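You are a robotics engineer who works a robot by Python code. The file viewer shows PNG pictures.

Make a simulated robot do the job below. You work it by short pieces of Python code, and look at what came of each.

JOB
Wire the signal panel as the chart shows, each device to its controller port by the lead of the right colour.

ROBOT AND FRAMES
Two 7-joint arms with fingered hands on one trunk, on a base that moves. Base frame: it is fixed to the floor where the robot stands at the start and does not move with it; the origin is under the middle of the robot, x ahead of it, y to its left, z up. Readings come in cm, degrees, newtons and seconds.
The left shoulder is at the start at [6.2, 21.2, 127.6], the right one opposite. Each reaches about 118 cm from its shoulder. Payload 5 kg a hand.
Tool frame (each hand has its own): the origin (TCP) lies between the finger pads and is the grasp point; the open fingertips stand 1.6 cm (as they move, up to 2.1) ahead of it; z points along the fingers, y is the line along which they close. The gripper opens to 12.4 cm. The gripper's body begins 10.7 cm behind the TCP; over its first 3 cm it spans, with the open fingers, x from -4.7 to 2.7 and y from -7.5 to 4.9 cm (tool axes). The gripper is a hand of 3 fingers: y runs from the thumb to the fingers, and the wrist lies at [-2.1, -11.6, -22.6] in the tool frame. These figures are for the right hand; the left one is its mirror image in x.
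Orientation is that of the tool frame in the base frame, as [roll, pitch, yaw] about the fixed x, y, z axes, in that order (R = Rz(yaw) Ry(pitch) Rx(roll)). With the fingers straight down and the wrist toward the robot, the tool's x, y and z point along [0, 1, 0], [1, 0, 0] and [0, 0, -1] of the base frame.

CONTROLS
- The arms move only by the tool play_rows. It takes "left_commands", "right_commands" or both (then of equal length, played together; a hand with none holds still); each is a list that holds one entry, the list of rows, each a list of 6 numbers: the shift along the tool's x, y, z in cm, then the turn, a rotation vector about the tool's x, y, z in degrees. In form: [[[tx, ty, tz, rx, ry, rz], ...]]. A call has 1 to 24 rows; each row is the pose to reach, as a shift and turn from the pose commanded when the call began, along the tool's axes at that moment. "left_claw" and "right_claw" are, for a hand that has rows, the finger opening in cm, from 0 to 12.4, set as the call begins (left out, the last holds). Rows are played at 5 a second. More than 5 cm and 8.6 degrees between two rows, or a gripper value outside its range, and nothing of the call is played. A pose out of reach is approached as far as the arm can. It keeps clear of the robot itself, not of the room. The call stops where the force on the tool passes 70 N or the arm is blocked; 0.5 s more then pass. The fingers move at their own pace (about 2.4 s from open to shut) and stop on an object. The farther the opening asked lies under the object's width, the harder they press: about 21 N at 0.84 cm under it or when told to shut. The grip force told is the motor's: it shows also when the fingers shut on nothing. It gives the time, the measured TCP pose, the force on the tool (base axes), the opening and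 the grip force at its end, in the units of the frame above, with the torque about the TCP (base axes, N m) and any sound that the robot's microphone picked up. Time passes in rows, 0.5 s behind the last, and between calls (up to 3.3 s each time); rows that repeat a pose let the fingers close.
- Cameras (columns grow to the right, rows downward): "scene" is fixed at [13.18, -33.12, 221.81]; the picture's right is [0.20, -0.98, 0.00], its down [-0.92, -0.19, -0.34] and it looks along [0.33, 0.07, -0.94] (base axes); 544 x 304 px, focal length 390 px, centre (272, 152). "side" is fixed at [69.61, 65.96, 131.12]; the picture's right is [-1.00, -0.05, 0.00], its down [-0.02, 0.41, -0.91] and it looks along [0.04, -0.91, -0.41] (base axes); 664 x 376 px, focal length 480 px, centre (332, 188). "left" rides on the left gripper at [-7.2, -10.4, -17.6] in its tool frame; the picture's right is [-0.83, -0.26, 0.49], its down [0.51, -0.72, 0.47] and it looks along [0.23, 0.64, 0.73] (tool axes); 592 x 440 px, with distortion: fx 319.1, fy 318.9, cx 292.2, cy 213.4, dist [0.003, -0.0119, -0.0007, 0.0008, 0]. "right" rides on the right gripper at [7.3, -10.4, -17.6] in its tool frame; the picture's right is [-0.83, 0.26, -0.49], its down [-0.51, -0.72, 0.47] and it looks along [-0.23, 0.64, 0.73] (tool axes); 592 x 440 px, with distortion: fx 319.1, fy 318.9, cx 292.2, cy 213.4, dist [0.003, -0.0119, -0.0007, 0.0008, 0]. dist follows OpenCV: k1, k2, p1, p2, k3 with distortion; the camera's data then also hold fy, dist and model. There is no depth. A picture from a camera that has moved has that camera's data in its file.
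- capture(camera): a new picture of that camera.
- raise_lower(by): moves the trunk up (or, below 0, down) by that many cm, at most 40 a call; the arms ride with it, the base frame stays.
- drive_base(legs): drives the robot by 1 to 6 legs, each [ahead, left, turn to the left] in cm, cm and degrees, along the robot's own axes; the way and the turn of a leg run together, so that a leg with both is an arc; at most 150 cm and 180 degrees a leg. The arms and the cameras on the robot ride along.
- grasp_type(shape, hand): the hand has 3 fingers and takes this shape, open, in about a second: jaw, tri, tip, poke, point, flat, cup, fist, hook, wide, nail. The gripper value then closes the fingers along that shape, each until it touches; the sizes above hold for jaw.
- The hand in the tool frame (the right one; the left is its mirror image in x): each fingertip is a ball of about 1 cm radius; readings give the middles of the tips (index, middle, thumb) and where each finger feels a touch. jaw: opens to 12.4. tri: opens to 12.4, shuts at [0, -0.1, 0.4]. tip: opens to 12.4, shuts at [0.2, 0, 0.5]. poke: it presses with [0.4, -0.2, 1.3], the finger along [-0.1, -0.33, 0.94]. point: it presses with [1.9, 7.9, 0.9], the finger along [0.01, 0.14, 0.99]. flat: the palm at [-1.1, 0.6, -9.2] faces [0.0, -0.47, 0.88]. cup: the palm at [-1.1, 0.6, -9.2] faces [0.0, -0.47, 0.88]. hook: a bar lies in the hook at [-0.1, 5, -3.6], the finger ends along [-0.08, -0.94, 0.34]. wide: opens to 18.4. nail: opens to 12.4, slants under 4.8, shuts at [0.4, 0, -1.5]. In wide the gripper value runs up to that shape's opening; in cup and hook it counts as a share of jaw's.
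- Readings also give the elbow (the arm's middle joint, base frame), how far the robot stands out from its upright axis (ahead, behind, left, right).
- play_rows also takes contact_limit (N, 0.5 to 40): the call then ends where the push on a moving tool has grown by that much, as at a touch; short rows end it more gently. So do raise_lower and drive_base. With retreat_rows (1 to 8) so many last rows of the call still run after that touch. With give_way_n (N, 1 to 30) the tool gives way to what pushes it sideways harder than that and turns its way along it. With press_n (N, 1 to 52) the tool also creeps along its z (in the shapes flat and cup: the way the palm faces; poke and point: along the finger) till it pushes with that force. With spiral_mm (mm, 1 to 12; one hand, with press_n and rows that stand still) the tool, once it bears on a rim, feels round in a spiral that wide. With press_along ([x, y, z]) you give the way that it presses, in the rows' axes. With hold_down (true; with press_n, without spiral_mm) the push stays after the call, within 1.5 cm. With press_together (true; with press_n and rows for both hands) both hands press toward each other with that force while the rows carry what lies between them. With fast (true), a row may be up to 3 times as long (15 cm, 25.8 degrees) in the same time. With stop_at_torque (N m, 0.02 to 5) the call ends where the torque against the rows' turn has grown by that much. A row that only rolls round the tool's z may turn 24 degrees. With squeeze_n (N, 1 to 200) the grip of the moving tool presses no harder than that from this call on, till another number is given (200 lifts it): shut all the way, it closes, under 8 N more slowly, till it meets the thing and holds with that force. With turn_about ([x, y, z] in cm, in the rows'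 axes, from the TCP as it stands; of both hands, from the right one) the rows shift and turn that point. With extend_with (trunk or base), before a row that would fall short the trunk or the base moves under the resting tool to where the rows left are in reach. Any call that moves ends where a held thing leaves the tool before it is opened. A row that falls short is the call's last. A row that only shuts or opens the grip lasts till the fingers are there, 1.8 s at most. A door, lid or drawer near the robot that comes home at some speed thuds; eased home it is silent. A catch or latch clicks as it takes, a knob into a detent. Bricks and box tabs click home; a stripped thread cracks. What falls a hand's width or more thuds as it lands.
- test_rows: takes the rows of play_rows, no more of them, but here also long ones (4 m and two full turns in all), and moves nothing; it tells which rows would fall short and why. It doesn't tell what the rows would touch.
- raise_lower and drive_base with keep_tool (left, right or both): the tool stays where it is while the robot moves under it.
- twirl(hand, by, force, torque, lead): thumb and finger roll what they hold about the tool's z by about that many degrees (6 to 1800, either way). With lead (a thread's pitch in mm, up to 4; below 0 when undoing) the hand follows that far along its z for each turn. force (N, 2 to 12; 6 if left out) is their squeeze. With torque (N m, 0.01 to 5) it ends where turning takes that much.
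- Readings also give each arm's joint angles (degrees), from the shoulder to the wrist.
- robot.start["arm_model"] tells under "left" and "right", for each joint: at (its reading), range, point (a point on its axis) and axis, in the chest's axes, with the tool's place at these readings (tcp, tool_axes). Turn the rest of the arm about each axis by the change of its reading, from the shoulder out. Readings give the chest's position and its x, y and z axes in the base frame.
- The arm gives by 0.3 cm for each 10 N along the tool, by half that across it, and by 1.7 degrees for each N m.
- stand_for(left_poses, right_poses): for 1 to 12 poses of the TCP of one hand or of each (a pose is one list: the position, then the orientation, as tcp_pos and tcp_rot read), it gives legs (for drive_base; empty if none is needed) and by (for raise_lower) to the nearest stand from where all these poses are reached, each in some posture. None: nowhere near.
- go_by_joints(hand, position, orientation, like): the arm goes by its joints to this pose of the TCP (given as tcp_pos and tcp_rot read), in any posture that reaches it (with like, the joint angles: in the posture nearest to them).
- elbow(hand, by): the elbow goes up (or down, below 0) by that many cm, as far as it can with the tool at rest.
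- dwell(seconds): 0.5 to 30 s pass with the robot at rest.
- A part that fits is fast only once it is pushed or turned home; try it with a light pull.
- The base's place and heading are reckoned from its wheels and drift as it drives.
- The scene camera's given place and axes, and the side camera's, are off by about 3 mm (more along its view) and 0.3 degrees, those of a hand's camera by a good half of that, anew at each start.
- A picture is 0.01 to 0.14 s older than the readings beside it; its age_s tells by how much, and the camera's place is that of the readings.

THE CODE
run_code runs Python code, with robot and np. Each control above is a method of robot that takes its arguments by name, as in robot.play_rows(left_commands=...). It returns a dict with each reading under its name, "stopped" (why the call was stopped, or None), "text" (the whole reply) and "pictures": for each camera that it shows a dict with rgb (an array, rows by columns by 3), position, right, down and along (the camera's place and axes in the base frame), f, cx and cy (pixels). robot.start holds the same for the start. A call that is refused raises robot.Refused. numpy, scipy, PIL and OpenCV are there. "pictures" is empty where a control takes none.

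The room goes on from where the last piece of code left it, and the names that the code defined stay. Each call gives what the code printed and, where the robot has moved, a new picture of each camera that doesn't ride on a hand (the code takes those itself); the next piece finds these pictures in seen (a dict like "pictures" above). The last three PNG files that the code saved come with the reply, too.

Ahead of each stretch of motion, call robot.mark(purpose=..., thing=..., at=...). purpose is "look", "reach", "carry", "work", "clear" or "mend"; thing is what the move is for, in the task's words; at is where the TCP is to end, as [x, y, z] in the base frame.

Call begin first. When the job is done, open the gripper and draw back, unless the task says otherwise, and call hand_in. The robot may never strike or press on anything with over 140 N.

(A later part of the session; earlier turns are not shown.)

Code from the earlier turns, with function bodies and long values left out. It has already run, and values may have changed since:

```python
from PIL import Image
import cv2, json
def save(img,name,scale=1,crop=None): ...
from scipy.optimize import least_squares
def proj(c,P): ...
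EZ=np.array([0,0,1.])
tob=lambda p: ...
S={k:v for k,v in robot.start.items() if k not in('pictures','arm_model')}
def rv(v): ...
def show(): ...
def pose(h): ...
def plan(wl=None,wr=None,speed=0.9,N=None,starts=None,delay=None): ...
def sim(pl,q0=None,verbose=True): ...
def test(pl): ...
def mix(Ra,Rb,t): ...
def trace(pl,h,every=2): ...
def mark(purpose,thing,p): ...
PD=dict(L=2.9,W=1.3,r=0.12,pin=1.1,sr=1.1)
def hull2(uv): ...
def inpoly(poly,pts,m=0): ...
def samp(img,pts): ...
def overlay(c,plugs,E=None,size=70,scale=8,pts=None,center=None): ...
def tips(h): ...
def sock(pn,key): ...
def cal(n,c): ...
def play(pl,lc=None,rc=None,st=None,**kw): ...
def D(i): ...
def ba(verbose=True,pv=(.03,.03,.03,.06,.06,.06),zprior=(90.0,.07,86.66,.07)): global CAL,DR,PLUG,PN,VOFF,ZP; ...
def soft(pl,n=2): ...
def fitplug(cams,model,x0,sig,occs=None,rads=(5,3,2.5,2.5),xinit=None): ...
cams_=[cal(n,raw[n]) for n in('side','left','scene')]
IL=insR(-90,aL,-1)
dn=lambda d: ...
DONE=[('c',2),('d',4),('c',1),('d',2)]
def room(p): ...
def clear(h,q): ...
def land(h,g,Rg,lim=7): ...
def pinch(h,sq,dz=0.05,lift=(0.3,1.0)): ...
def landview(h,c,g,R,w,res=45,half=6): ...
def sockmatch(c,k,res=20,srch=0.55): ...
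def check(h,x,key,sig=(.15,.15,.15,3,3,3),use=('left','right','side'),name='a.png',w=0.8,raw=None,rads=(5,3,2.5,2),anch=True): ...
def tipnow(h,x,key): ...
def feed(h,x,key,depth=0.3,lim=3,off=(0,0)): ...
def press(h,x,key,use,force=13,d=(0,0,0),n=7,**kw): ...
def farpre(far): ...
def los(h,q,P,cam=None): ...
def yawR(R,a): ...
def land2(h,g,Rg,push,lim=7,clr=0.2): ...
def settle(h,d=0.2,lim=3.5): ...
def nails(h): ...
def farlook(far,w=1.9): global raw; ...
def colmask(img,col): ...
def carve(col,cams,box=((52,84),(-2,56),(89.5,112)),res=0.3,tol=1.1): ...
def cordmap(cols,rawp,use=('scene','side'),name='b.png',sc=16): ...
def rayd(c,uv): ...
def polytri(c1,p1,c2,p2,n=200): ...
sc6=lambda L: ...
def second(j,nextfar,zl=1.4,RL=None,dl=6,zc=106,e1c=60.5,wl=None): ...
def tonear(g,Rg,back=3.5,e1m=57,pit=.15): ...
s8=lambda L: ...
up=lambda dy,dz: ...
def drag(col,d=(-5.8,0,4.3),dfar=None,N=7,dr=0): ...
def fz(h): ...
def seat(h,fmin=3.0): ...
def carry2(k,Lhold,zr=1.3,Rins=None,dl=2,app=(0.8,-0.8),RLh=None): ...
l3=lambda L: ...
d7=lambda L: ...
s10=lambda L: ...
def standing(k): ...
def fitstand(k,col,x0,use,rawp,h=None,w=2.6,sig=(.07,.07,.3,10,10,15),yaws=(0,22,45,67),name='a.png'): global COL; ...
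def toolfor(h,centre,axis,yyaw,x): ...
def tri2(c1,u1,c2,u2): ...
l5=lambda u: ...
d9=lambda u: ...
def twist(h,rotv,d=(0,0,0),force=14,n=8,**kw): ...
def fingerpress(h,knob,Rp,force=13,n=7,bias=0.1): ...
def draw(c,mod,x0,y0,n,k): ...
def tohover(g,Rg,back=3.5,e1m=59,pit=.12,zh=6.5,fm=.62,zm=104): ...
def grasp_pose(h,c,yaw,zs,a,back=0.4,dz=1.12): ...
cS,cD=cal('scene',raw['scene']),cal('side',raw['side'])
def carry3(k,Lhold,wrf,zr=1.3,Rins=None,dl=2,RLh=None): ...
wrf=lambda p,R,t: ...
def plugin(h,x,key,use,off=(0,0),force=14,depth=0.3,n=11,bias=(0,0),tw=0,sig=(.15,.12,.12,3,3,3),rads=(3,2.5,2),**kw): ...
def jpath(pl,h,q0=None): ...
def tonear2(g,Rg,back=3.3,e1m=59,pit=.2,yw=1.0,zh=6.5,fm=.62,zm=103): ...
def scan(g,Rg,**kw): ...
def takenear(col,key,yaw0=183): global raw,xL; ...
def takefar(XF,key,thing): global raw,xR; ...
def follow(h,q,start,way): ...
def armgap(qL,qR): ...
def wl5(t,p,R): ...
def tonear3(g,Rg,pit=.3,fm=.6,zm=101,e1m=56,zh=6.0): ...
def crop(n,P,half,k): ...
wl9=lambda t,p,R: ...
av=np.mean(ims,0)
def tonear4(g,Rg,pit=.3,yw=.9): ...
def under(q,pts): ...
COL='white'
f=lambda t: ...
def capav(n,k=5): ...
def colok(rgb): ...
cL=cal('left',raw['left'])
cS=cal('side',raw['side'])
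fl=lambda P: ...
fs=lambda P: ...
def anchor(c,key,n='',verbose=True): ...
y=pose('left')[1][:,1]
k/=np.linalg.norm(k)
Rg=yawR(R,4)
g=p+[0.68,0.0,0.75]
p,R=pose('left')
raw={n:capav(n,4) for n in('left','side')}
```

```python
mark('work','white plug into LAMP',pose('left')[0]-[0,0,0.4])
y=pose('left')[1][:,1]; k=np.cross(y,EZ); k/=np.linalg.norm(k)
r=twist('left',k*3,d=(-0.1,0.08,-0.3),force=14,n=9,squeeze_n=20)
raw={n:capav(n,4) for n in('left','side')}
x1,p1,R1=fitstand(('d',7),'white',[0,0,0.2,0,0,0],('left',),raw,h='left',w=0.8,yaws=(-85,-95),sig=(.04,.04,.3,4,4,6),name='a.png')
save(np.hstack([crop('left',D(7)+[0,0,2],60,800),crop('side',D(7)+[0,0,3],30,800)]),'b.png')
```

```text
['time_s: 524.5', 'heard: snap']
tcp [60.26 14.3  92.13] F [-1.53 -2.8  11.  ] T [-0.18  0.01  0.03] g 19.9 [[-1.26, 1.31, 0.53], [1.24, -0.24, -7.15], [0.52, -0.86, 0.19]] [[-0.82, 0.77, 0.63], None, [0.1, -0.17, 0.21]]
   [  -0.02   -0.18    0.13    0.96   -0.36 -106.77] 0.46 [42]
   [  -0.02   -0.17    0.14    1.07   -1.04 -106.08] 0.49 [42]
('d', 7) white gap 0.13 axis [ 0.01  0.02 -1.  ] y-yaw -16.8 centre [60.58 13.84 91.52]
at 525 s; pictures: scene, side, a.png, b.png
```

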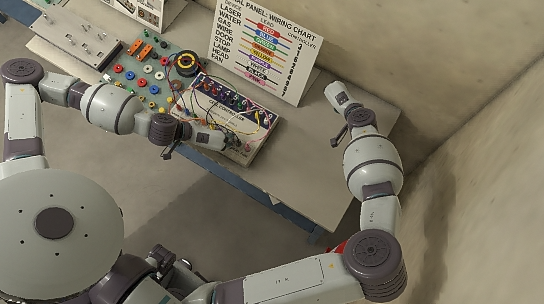

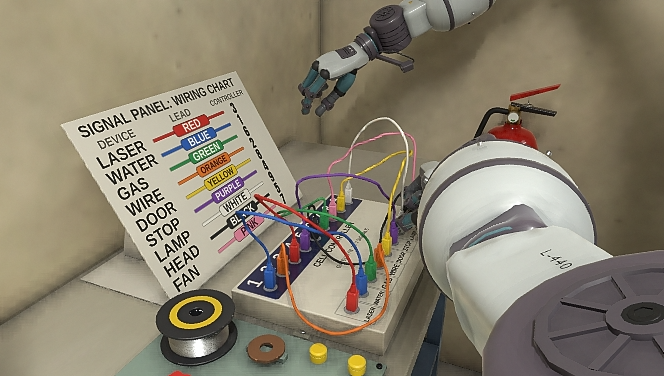

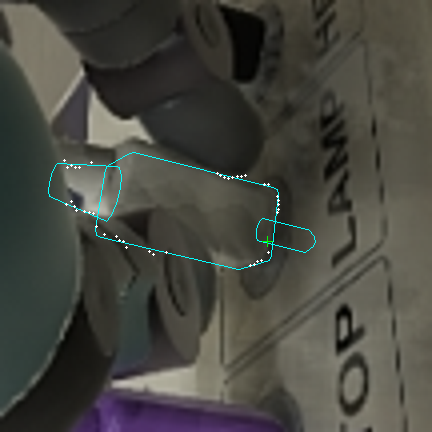

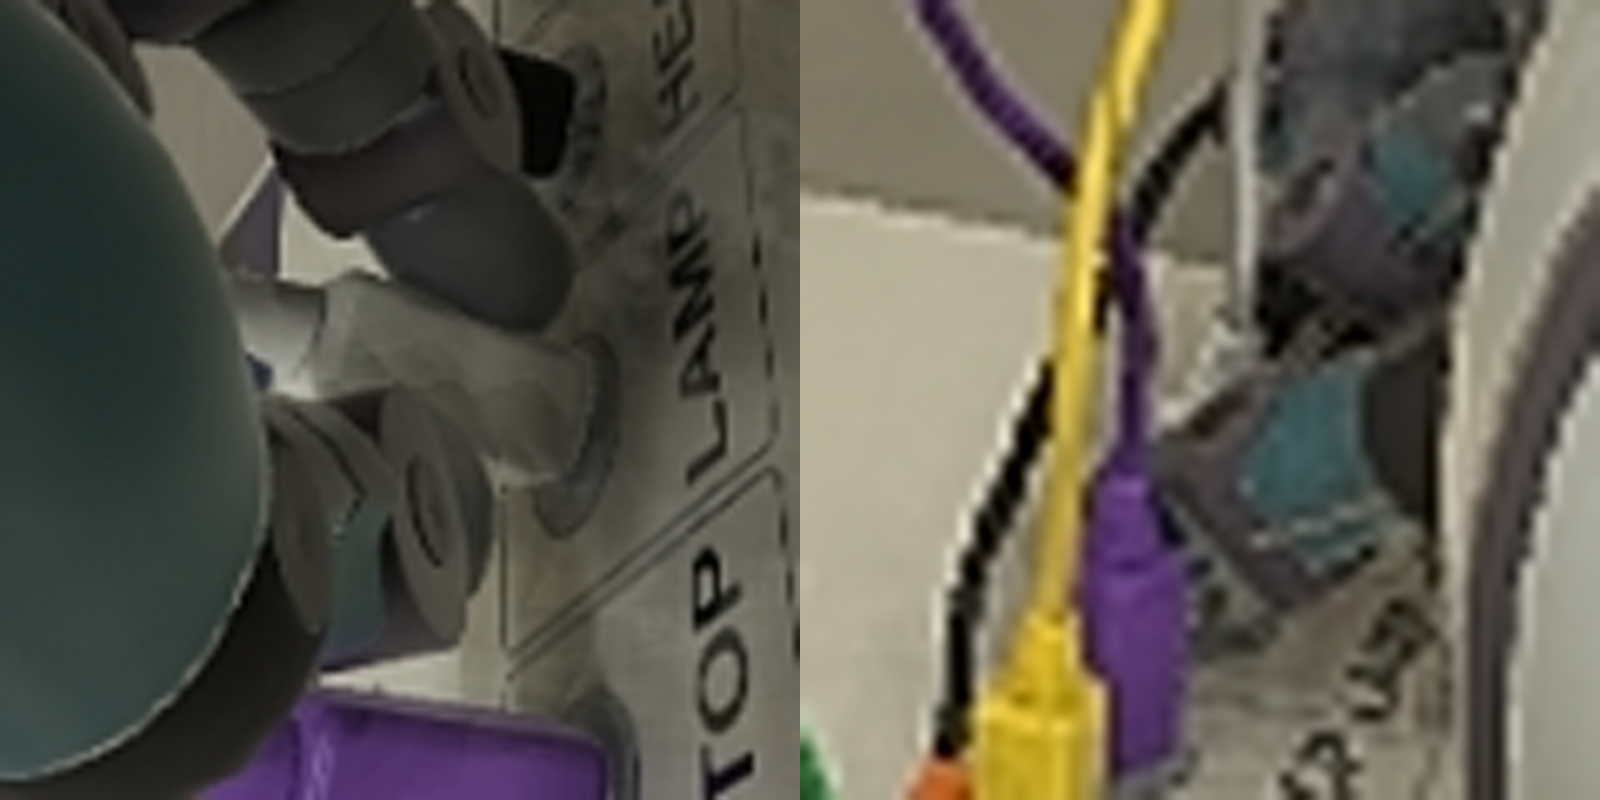

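```python
DONE.append(('d',7))
p,R=pose('left'); Rb=rv([0,6,0])@yawR(IL,-8)
wl=[(p+[-0.15,-0.05,0.9],R),(p+[-2.6,-0.1,2.6],R),([55,15,99],mix(R,Rb,.7)),([55.5,20,106],Rb)]
pl=soft(plan(wl,None,speed=0.6,delay={'left':2})); sim(pl); trace(pl,'left'); test(pl)
q=jpath(pl,'left')[-1]; print([los('left',q,D(i)+[0,0,1])[0] for i in range(1,10)])
```

```text
rows 13 {('left', 'box'): (5.8, 'hand', 1), ('left', 'plugs'): (4.0, 'hand', 0)}
  left [ 126.   67. -104.  138.   81.  -39.  -29.] elbow [ 33.  74. 131.]
    0 [60. 14. 92.] [ 90.  60. -92. 133.  16. -34.  19.] [ 36.  71. 116.] 
    2 [60. 14. 93.] [ 91.  60. -92. 134.  17. -35.  18.] [ 36.  71. 117.] 
    4 [57. 14. 96.] [ 94.  62. -93. 140.  22. -38.  16.] [ 35.  72. 118.] 
    6 [55. 15. 98.] [106.  62. -99. 140.  41. -37.   3.] [ 37.  72. 123.] 
    8 [ 55.  17. 102.] [ 118.   63. -103.  139.   64.  -37.  -15.] [ 36.  72. 128.] 
    10 [ 55.  20. 105.] [ 124.   67. -103.  138.   79.  -39.  -27.] [ 33.  74. 130.] 
    12 [ 56.  20. 106.] [ 124.   68. -103.  138.   81.  -39.  -29.] [ 33.  74. 130.] 
every row is in reach
[7.9, 7.7, 7.5, 7.4, 7.2, 7.1, 6.9, 6.8, 6.7]
at 525 s; pictures: scene, side
```

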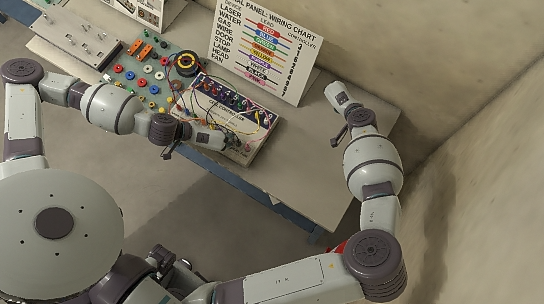

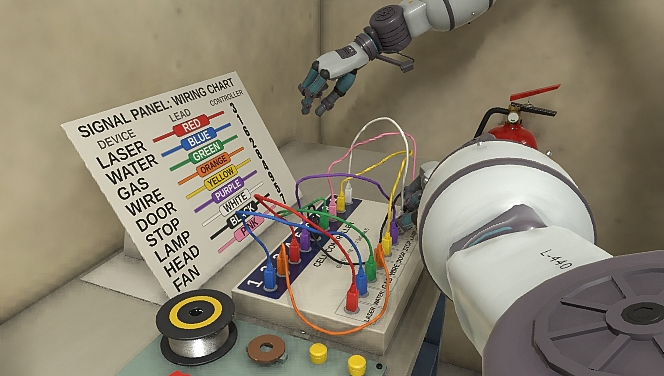

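```python
mark('clear','white plug in LAMP',pl['left'][-1][0])
r=play(pl,lc=1.7); show()
raw={n:capav(n,6) for n in('left','side','right','scene')}
save(raw['left']['rgb'],'a.png',2.4); save(raw['side']['rgb'],'b.png',5,(225,100,445,345))
```

```text
left tcp [ 55.53  19.77 105.33] q [ 124.   67. -102.  139.   78.  -40.  -27.] elbow [ 33.  74. 130.] wrist [ 48.  33. 126.] F [ 0.2  -0.25 -0.6 ] w 1.79 g 0.2
right tcp [ 89.21 -12.99 102.2 ] q [ 137.   42. -136.   87.    2.   12.   74.] elbow [ 39. -42. 139.] wrist [ 75. -26. 119.] F [ 0.1  -0.28 -0.5 ] w 2.13 g 0.0
at 529 s; pictures: scene, side, a.png, b.png
```

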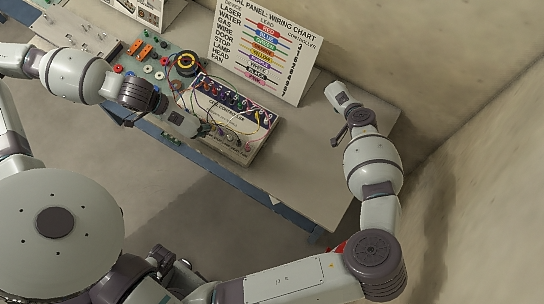

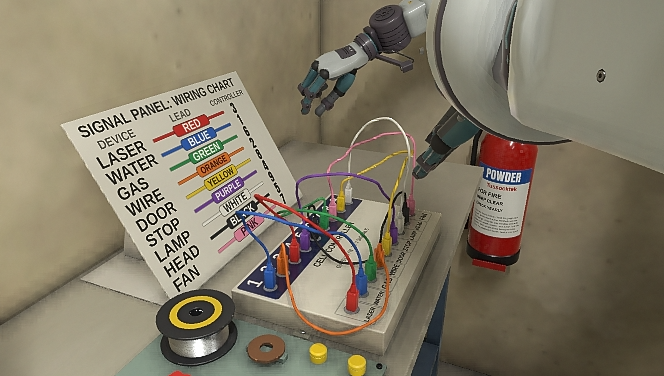

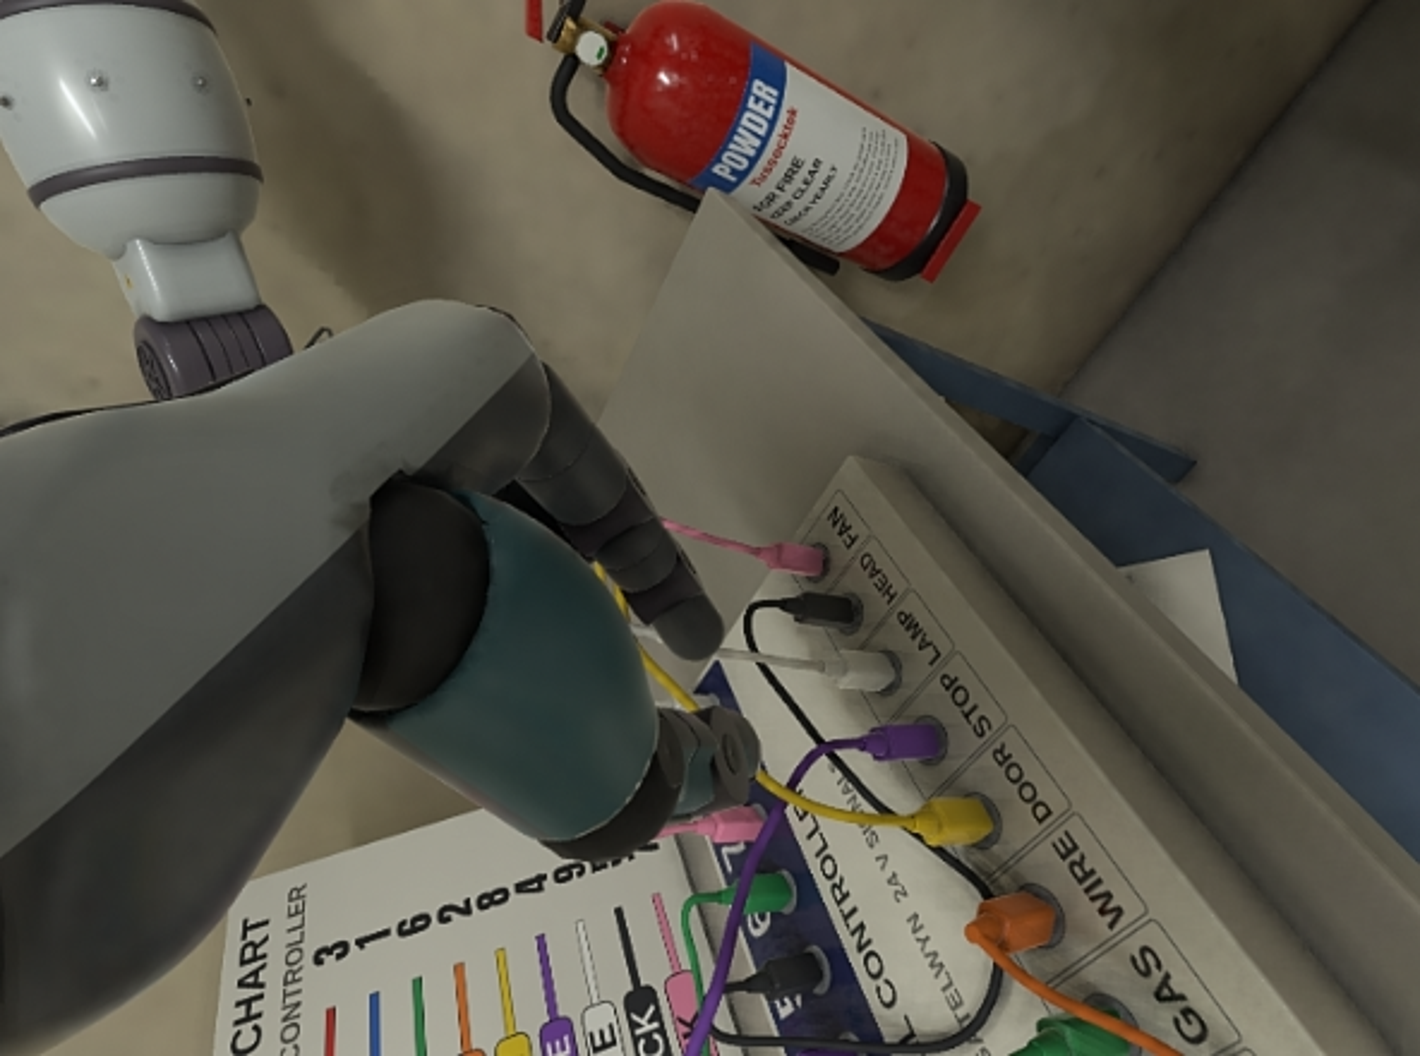

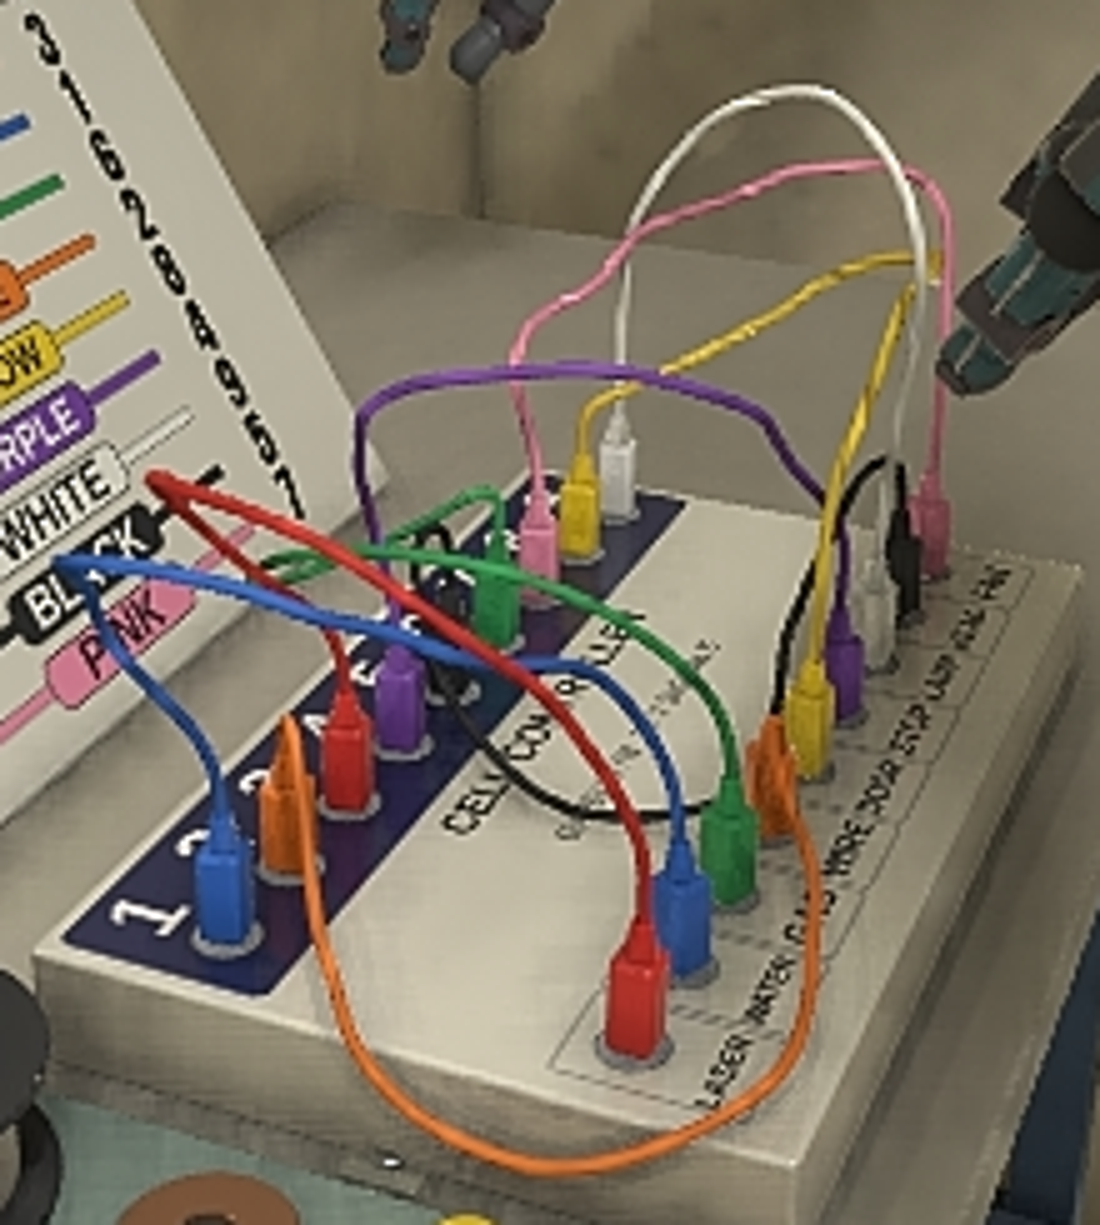

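```python
WIRING={('d',1):'red',('d',2):'blue',('d',3):'green',('d',4):'orange',('d',5):'yellow',('d',6):'purple',('d',7):'white',('d',8):'black',('d',9):'pink',
 ('c',1):'blue',('c',2):'orange',('c',3):'red',('c',4):'purple',('c',5):'black',('c',6):'green',('c',7):'pink',('c',8):'yellow',('c',9):'white'}
def ringfit(c,k,d0=(0,0)):
    s=sock(PN,k); d=np.array(d0,float); h,w=c['rgb'].shape[:2]; keep=None
    for it in range(3):
        cen=s+[d[0],d[1],0]; occ=[]
        for kk in WIRING:
            if np.linalg.norm(sock(PN,kk)-s)<9:
                b=sock(PN,kk)+[d[0],d[1],0]; a=np.radians(np.arange(0,360,30)); ring=np.c_[.85*np.cos(a),.85*np.sin(a),0*a]
                occ.append(hull2(proj(c,np.r_[b+ring+[0,0,.1],b+ring+[0,0,3.1]])))
        a=np.radians(np.arange(0,360,6)); U=np.c_[np.cos(a),np.sin(a),0*a]; rs=np.arange(.75,1.5,.025); pts=[]
        for u in U:
            uv=proj(c,cen+np.outer(rs,u)); e=proj(c,cen+1.05*u)
            if (uv<2).any() or (uv[:,0]>w-2).any() or (uv[:,1]>h-2).any() or any(inpoly(o,e,0.3)[0] for o in occ): continue
            pr=samp(c['rgb'],uv).mean(1); sg=-1 if k[0]=='c' else 1; g=sg*(pr[6:]-pr[:-6]); rm=rs[3:-3]; i=g.argmax()
            if g[i]>4 and 0<i<len(g)-1:
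                ww=np.clip(g-.6*g[i],0,None); pts.append(d+u[:2]*(ww@rm)/ww.sum())
        if len(pts)<6: return None,0
        pts=np.array(pts); d=least_squares(lambda x:np.r_[(np.linalg.norm(pts-x,axis=1)-PD['sr'])/.05,(x-d0)/.15],d,loss='cauchy').x
    return d,len(pts)
def gapof(c,k,d):
    global COL
    COL=WIRING[k]; cc=dict(c,pin=False); m=standing(k); res=[]
    for y0 in(0,22,45,67):
        for g0 in(.1,.35):
            x,rms,E=fitplug([cc],m,[d[0],d[1],g0,0,0,y0],(.03,.03,.4,2,2,12),None,rads=(3,2.5,2)); n=len(E[0][0]); res.append((n-60*rms,x,rms,E,n))
    return max(res,key=lambda r:r[0])[1:]
def survey(n,keys,name):
    c=cal(n,raw[n]); ims=[]; ds={k:ringfit(c,k) for k in keys}; med=np.median([d for d,m in ds.values() if d is not None],0); print(n,'median shift',med)
    for k in keys:
        d,m=ringfit(c,k,med)
        if d is None: d=med
        x,rms,E,ne=gapof(c,k,d); print(k,WIRING[k],'ring',d.round(2),m,'gap',round(x[2],2),'tilt',x[3:5].round(1),'rms',round(rms,2),ne)
        p_,R_=standing(k)(x)[:2]; dist=np.linalg.norm(p_-c['position'])/c['f']; kk=int(np.clip(round(300/(6/dist)),3,12))
        im=overlay(dict(c,pin=False),[(p_,R_)],None,300//kk,kk,pts=[sock(PN,k)+[d[0],d[1],0]],center=p_); im=cv2.resize(im,(300,300)); cv2.putText(im,'%s%d %.2f'%(k[0],k[1],x[2]),(4,20),0,.7,(255,255,0),2); ims.append(im)
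    while len(ims)%5: ims.append(np.zeros((300,300,3),np.uint8))
    save(np.vstack([np.hstack(ims[i:i+5]) for i in range(0,len(ims),5)]),name)
survey('side',list(WIRING),'a.png')
survey('left',[('d',i) for i in range(4,10)]+[('c',5),('c',6),('c',7)],'b.png')
```

```text
side median shift [-0.01  0.1 ]
('d', 1) red ring [-0.06  0.11] 41 gap 0.19 tilt [ 0.3 -2.1] rms 0.12 45
('d', 2) blue ring [-0.03  0.09] 24 gap 0.32 tilt [-0.3  1.2] rms 0.15 41
('d', 3) green ring [0.01 0.1 ] 23 gap 0.25 tilt [ 0.  -0.8] rms 0.12 39
('d', 4) orange ring [0.03 0.2 ] 18 gap 0.13 tilt [ 0.4 -2.8] rms 0.18 31
('d', 5) yellow ring [-0.02  0.02] 22 gap 0.4 tilt [ 0.4 -2.4] rms 0.28 34
('d', 6) purple ring [-0.06  0.11] 21 gap 0.17 tilt [-0.3  1.2] rms 0.16 24
('d', 7) white ring [-0.08  0.18] 19 gap 0.1 tilt [ 0.3 -1.8] rms 0.17 29
('d', 8) black ring [-0.05  0.19] 20 gap 0.23 tilt [-0.1  0.9] rms 0.19 20
('d', 9) pink ring [-0.03  0.24] 20 gap 0.27 tilt [ 0.1 -1.3] rms 0.27 26
('c', 1) blue ring [-0.01 -0.01] 40 gap 0.19 tilt [ 0.8 -3.3] rms 0.41 18
('c', 2) orange ring [-0.03 -0.03] 39 gap 0.18 tilt [-0.7  1.1] rms 0.17 36
('c', 3) red ring [0.03 0.01] 32 gap 0.04 tilt [ 0.6 -1.4] rms 0.13 33
('c', 4) purple ring [0.04 0.01] 29 gap -0.02 tilt [ 0.3 -0.6] rms 0.29 29
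('c', 5) black ring [0.04 0.03] 27 gap 0.12 tilt [-0.3  0.5] rms 0.26 21
('c', 6) green ring [0.01 0.09] 27 gap 0.23 tilt [ 1. -1.] rms 0.16 33
('c', 7) pink ring [0.01 0.16] 18 gap 0.31 tilt [ 0.5 -1.2] rms 0.22 22
('c', 8) yellow ring [0.   0.11] 25 gap 0.25 tilt [ 0.5 -3.2] rms 0.18 30
('c', 9) white ring [-0.01  0.16] 24 gap 0.35 tilt [ 0.5 -3.4] rms 0.14 26
left median shift [ 0.03 -0.12]
('d', 4) orange ring [ 0.03 -0.11] 40 gap 0.01 tilt [-2.4  0.4] rms 0.11 61
('d', 5) yellow ring [ 0.02 -0.11] 41 gap 0.06 tilt [ 0.5 -0.1] rms 0.14 62
('d', 6) purple ring [ 0.02 -0.12] 41 gap 0.11 tilt [-2.2  1.5] rms 0.11 54
('d', 7) white ring [ 0.04 -0.12] 40 gap 0.12 tilt [-0.3 -0.2] rms 0.16 53
('d', 8) black ring [ 0.02 -0.13] 39 gap 0.33 tilt [0. 0.] rms 0.16 49
('d', 9) pink ring [ 0.01 -0.13] 41 gap 0.08 tilt [-0.1 -0. ] rms 0.13 41
('c', 5) black ring [ 0.1  -0.14] 41 gap 0.09 tilt [-2.1  0.3] rms 0.14 51
('c', 6) green ring [ 0.12 -0.18] 41 gap -0.06 tilt [ 1.2 -0.3] rms 0.16 45
('c', 7) pink ring [ 0.05 -0.01] 31 gap 0.17 tilt [ 2.7 -1.3] rms 0.51 47
at 529 s; pictures: a.png, b.png
```

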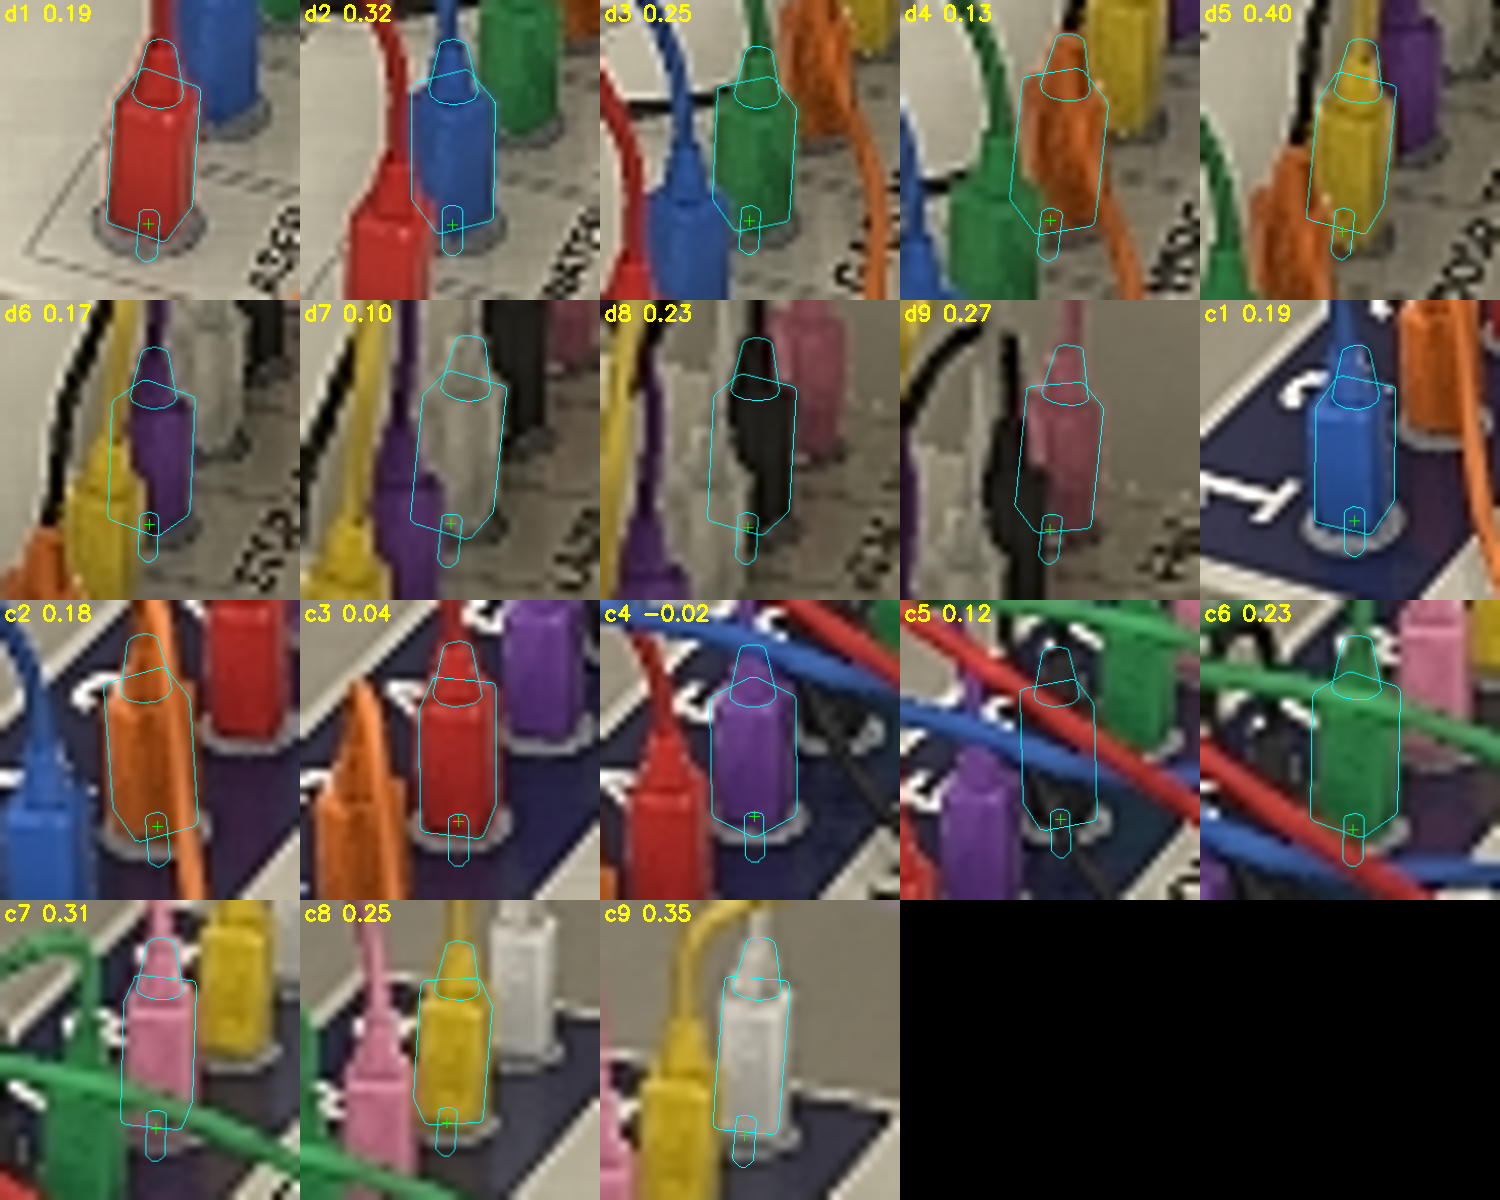

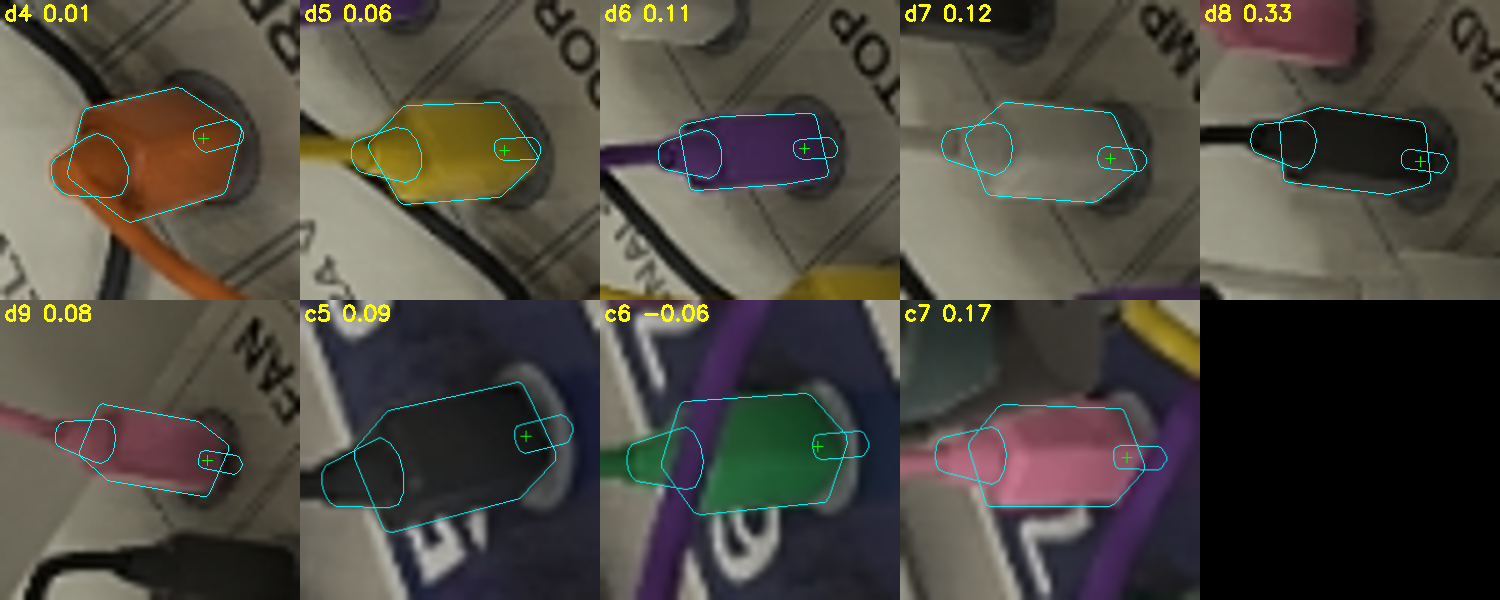

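```python
found={}
def walk(o,name,depth=0):
    if isinstance(o,np.ndarray):
        if o.shape==(376,664,3): found.setdefault(('side',hash(o.tobytes())),(name,o))
    elif depth<3 and isinstance(o,dict):
        for k,v in list(o.items()): walk(v,name+'[%r]'%(k,),depth+1)
    elif depth<3 and isinstance(o,(list,tuple)) and len(o)<20:
        for i,v in enumerate(o): walk(v,name+'[%d]'%i,depth+1)
for k,v in list(globals().items()):
    if not k.startswith('__') and k!='found': walk(v,k)
print([v[0] for v in found.values()])
import os; print([(f,Image.open(f).size) for f in os.listdir('.') if f.endswith('.png')])
th=[cv2.resize(np.clip(v[1],0,255).astype(np.uint8)[150:340,230:440],(315,285)) for v in found.values()]
for t,v in zip(th,found.values()): cv2.putText(t,v[0][:22],(3,16),0,.5,(0,255,255),1)
while len(th)%5: th.append(np.zeros((285,315,3),np.uint8))
save(np.vstack([np.hstack(th[i:i+5]) for i in range(0,len(th),5)]),'a.png')
```

```text
["seen['side']['rgb']", "obs[2][0]['rgb']", "sdp['rgb']", "cl[2]['rgb']", "_['side']['rgb']", 'ims[0]', 'ims[1]', 'ims[2]', 'ims[3]', 'ims[4]', 'ims[5]', "cS['rgb']", "cs_['rgb']", "raw['side']['rgb']", "cams_[0]['rgb']", "cs[1]['rgb']", "cD['rgb']", 'av']
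[('a15.png', (864, 432)), ('a5.png', (864, 432)), ('a.png', (1500, 1200)), ('c.png', (900, 1170)), ('sc.png', (1300, 1200)), ('a10.png', (864, 432)), ('l0.png', (1184, 880)), ('r0.png', (1184, 880)), ('b.png', (1500, 600))]
at 529 s; pictures: a.png
```

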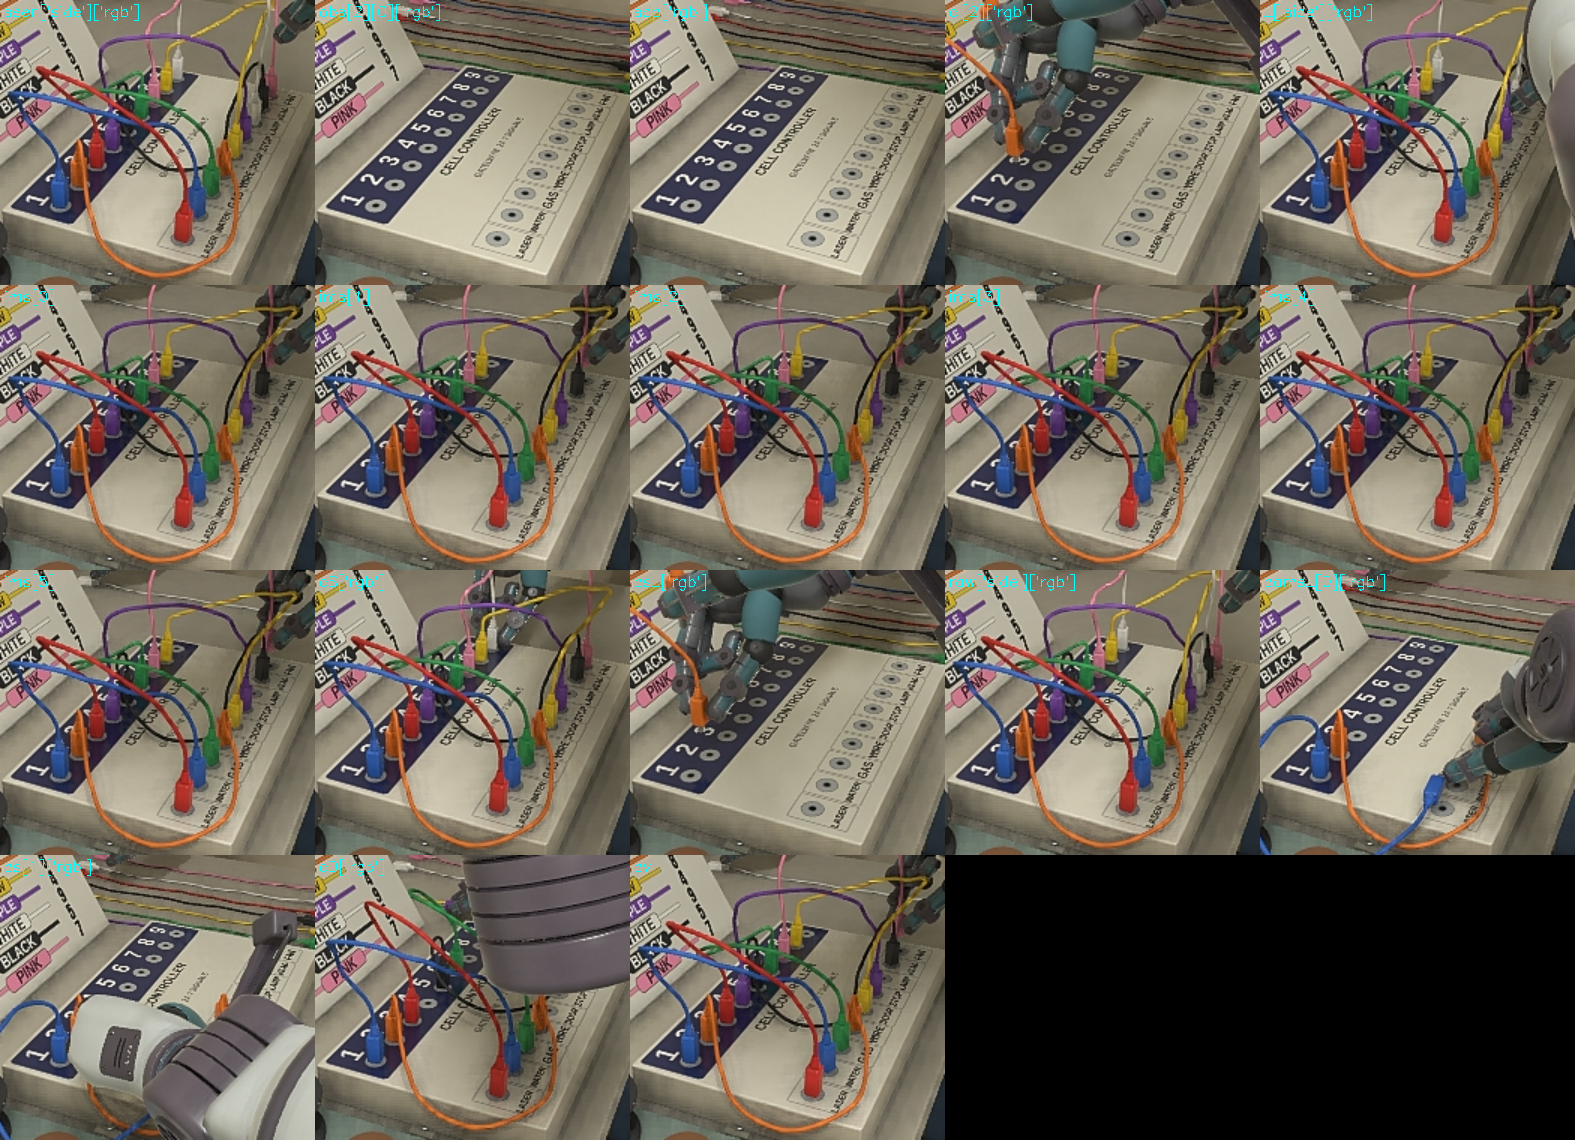

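```python
cnow=cal('side',raw['side']); now=raw['side']['rgb'].astype(np.float32)
def shift(old,k):
    old=np.asarray(old,np.float32); s=sock(PN,k); u=proj(cnow,s+[0,0,1.9])[0]; ppc=np.linalg.norm(proj(cnow,s+[0,0,2.4])[0]-proj(cnow,s+[0,0,1.4])[0])
    xs,ys=np.meshgrid(np.arange(-.8*ppc,.8*ppc,.5),np.arange(-2.3*ppc,2.3*ppc,.5)); P=np.stack([xs+u[0],ys+u[1]],-1); a=samp(old,P); best=[]
    ft=lambda z:(z-z.mean((0,1)))/z.std()
    for dy in np.arange(-3,3.01,.125):
        for dx in np.arange(-1,1.01,.25): best.append((np.abs(ft(samp(now,P+[dx,dy]))-ft(a)).mean(),dx,dy))
    e,dx,dy=min(best); return round(-dy/ppc,2),round(e,2)
for nm,old,keys in(('blue time',cams_[0]['rgb'],[('c',1),('c',2)]),('green time',cD['rgb'],[('c',1),('c',2),('c',3),('d',1),('d',2),('d',3)]),('472',av,[k for k in WIRING if k not in(('c',9),('d',7),('d',9))]),('509',cS['rgb'],[('c',7),('c',8),('c',9),('d',8),('d',9)])):
    print(nm,{k[0]+str(k[1]):tuple(map(float,shift(old,k))) for k in keys})
def survey2(c,keys,name):
    ims=[]; ds={k:ringfit(c,k) for k in keys}; med=np.median([d for d,m in ds.values() if d is not None],0); print('median shift',med); out={}
    for k in keys:
        d,m=ringfit(c,k,med)
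        if d is None: d=med
        x,rms,E,ne=gapof(c,k,d); out[k]=x; print(k,WIRING[k],'ring',d.round(2),m,'gap',round(x[2],2),'tilt,yaw',x[3:].round(1),'rms',round(rms,2),ne)
        p_,R_=standing(k)(x)[:2]; dist=np.linalg.norm(p_-c['position'])/c['f']; kk=int(np.clip(round(300/(6/dist)),3,12))
        im=overlay(dict(c,pin=False),[(p_,R_)],None,300//kk,kk,pts=[sock(PN,k)+[d[0],d[1],0]],center=p_); im=cv2.resize(im,(300,300)); cv2.putText(im,'%s%d %.2f'%(k[0],k[1],x[2]),(4,20),0,.7,(255,255,0),2); ims.append(im)
    while len(ims)%5: ims.append(np.zeros((300,300,3),np.uint8))
    save(np.vstack([np.hstack(ims[i:i+5]) for i in range(0,len(ims),5)]),name); return out
o=survey2(cL,[('d',i) for i in(3,4,5,6,8,9)]+[('c',i) for i in(5,6,7,8,9)],'a.png')
o=survey2(cal('left',raw['left']),[('d',7),('d',8),('d',9)],'b.png')
```

```text
blue time {'c1': (-0.0, 0.09), 'c2': (-0.0, 0.23)}
green time {'c1': (-0.0, 0.04), 'c2': (-0.0, 0.09), 'c3': (-0.0, 0.05), 'd1': (0.02, 0.12), 'd2': (-0.0, 0.19), 'd3': (0.02, 0.32)}
472 {'d1': (-0.0, 0.07), 'd2': (-0.02, 0.14), 'd3': (-0.0, 0.17), 'd4': (-0.02, 0.2), 'd5': (-0.0, 0.16), 'd6': (-0.0, 0.3), 'd8': (0.08, 0.7), 'c1': (-0.0, 0.03), 'c2': (-0.0, 0.05), 'c3': (-0.0, 0.04), 'c4': (-0.0, 0.16), 'c5': (-0.0, 0.17), 'c6': (-0.0, 0.16), 'c7': (-0.0, 0.2), 'c8': (-0.0, 0.12)}
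509 {'c7': (-0.0, 0.1), 'c8': (-0.0, 0.22), 'c9': (0.03, 0.37), 'd8': (0.08, 0.7), 'd9': (0.08, 0.24)}
median shift [-0.14 -0.09]
('d', 3) green ring [-0.14 -0.1 ] 36 gap 0.05 tilt,yaw [ 0.8  0.1 68.1] rms 0.2 49
('d', 4) orange ring [-0.14 -0.09] 40 gap 0.07 tilt,yaw [-3.4 -0.3 26.6] rms 0.15 54
('d', 5) yellow ring [-0.14 -0.09] 40 gap -0.02 tilt,yaw [0.5 0.1 8.2] rms 0.16 60
('d', 6) purple ring [-0.16 -0.08] 41 gap 0.12 tilt,yaw [ 1.1 -0.8 57.8] rms 0.19 56
('d', 8) black ring [-0.14 -0.07] 40 gap 0.05 tilt,yaw [ 0.4 -0.2 20. ] rms 0.16 44
('d', 9) pink ring [-0.14 -0.06] 40 gap 0.06 tilt,yaw [ 0.5  0.  54.7] rms 0.17 47
('c', 5) black ring [-0.13 -0.15] 34 gap 0.07 tilt,yaw [-1.9  0.7  6.3] rms 0.21 35
('c', 6) green ring [-0.12 -0.13] 41 gap -0.0 tilt,yaw [ 0.2  0.1 13.1] rms 0.08 47
('c', 7) pink ring [-0.12 -0.08] 40 gap 0.04 tilt,yaw [  1.   -0.7 104.7] rms 0.23 46
('c', 8) yellow ring [-0.11 -0.09] 40 gap 0.09 tilt,yaw [ 2.7 -1.3 -1.7] rms 0.12 42
('c', 9) white ring [-0.16 -0.14] 32 gap 0.24 tilt,yaw [-0.4  0.4 35.8] rms 0.19 31
median shift [ 0.02 -0.13]
('d', 7) white ring [ 0.04 -0.12] 40 gap 0.12 tilt,yaw [-0.3 -0.2 78.9] rms 0.16 53
('d', 8) black ring [ 0.02 -0.13] 39 gap 0.33 tilt,yaw [ 0.   0.  56.7] rms 0.16 49
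('d', 9) pink ring [ 0.01 -0.13] 41 gap 0.08 tilt,yaw [-0.1 -0.  15.9] rms 0.13 41
at 529 s; pictures: a.png, b.png
```

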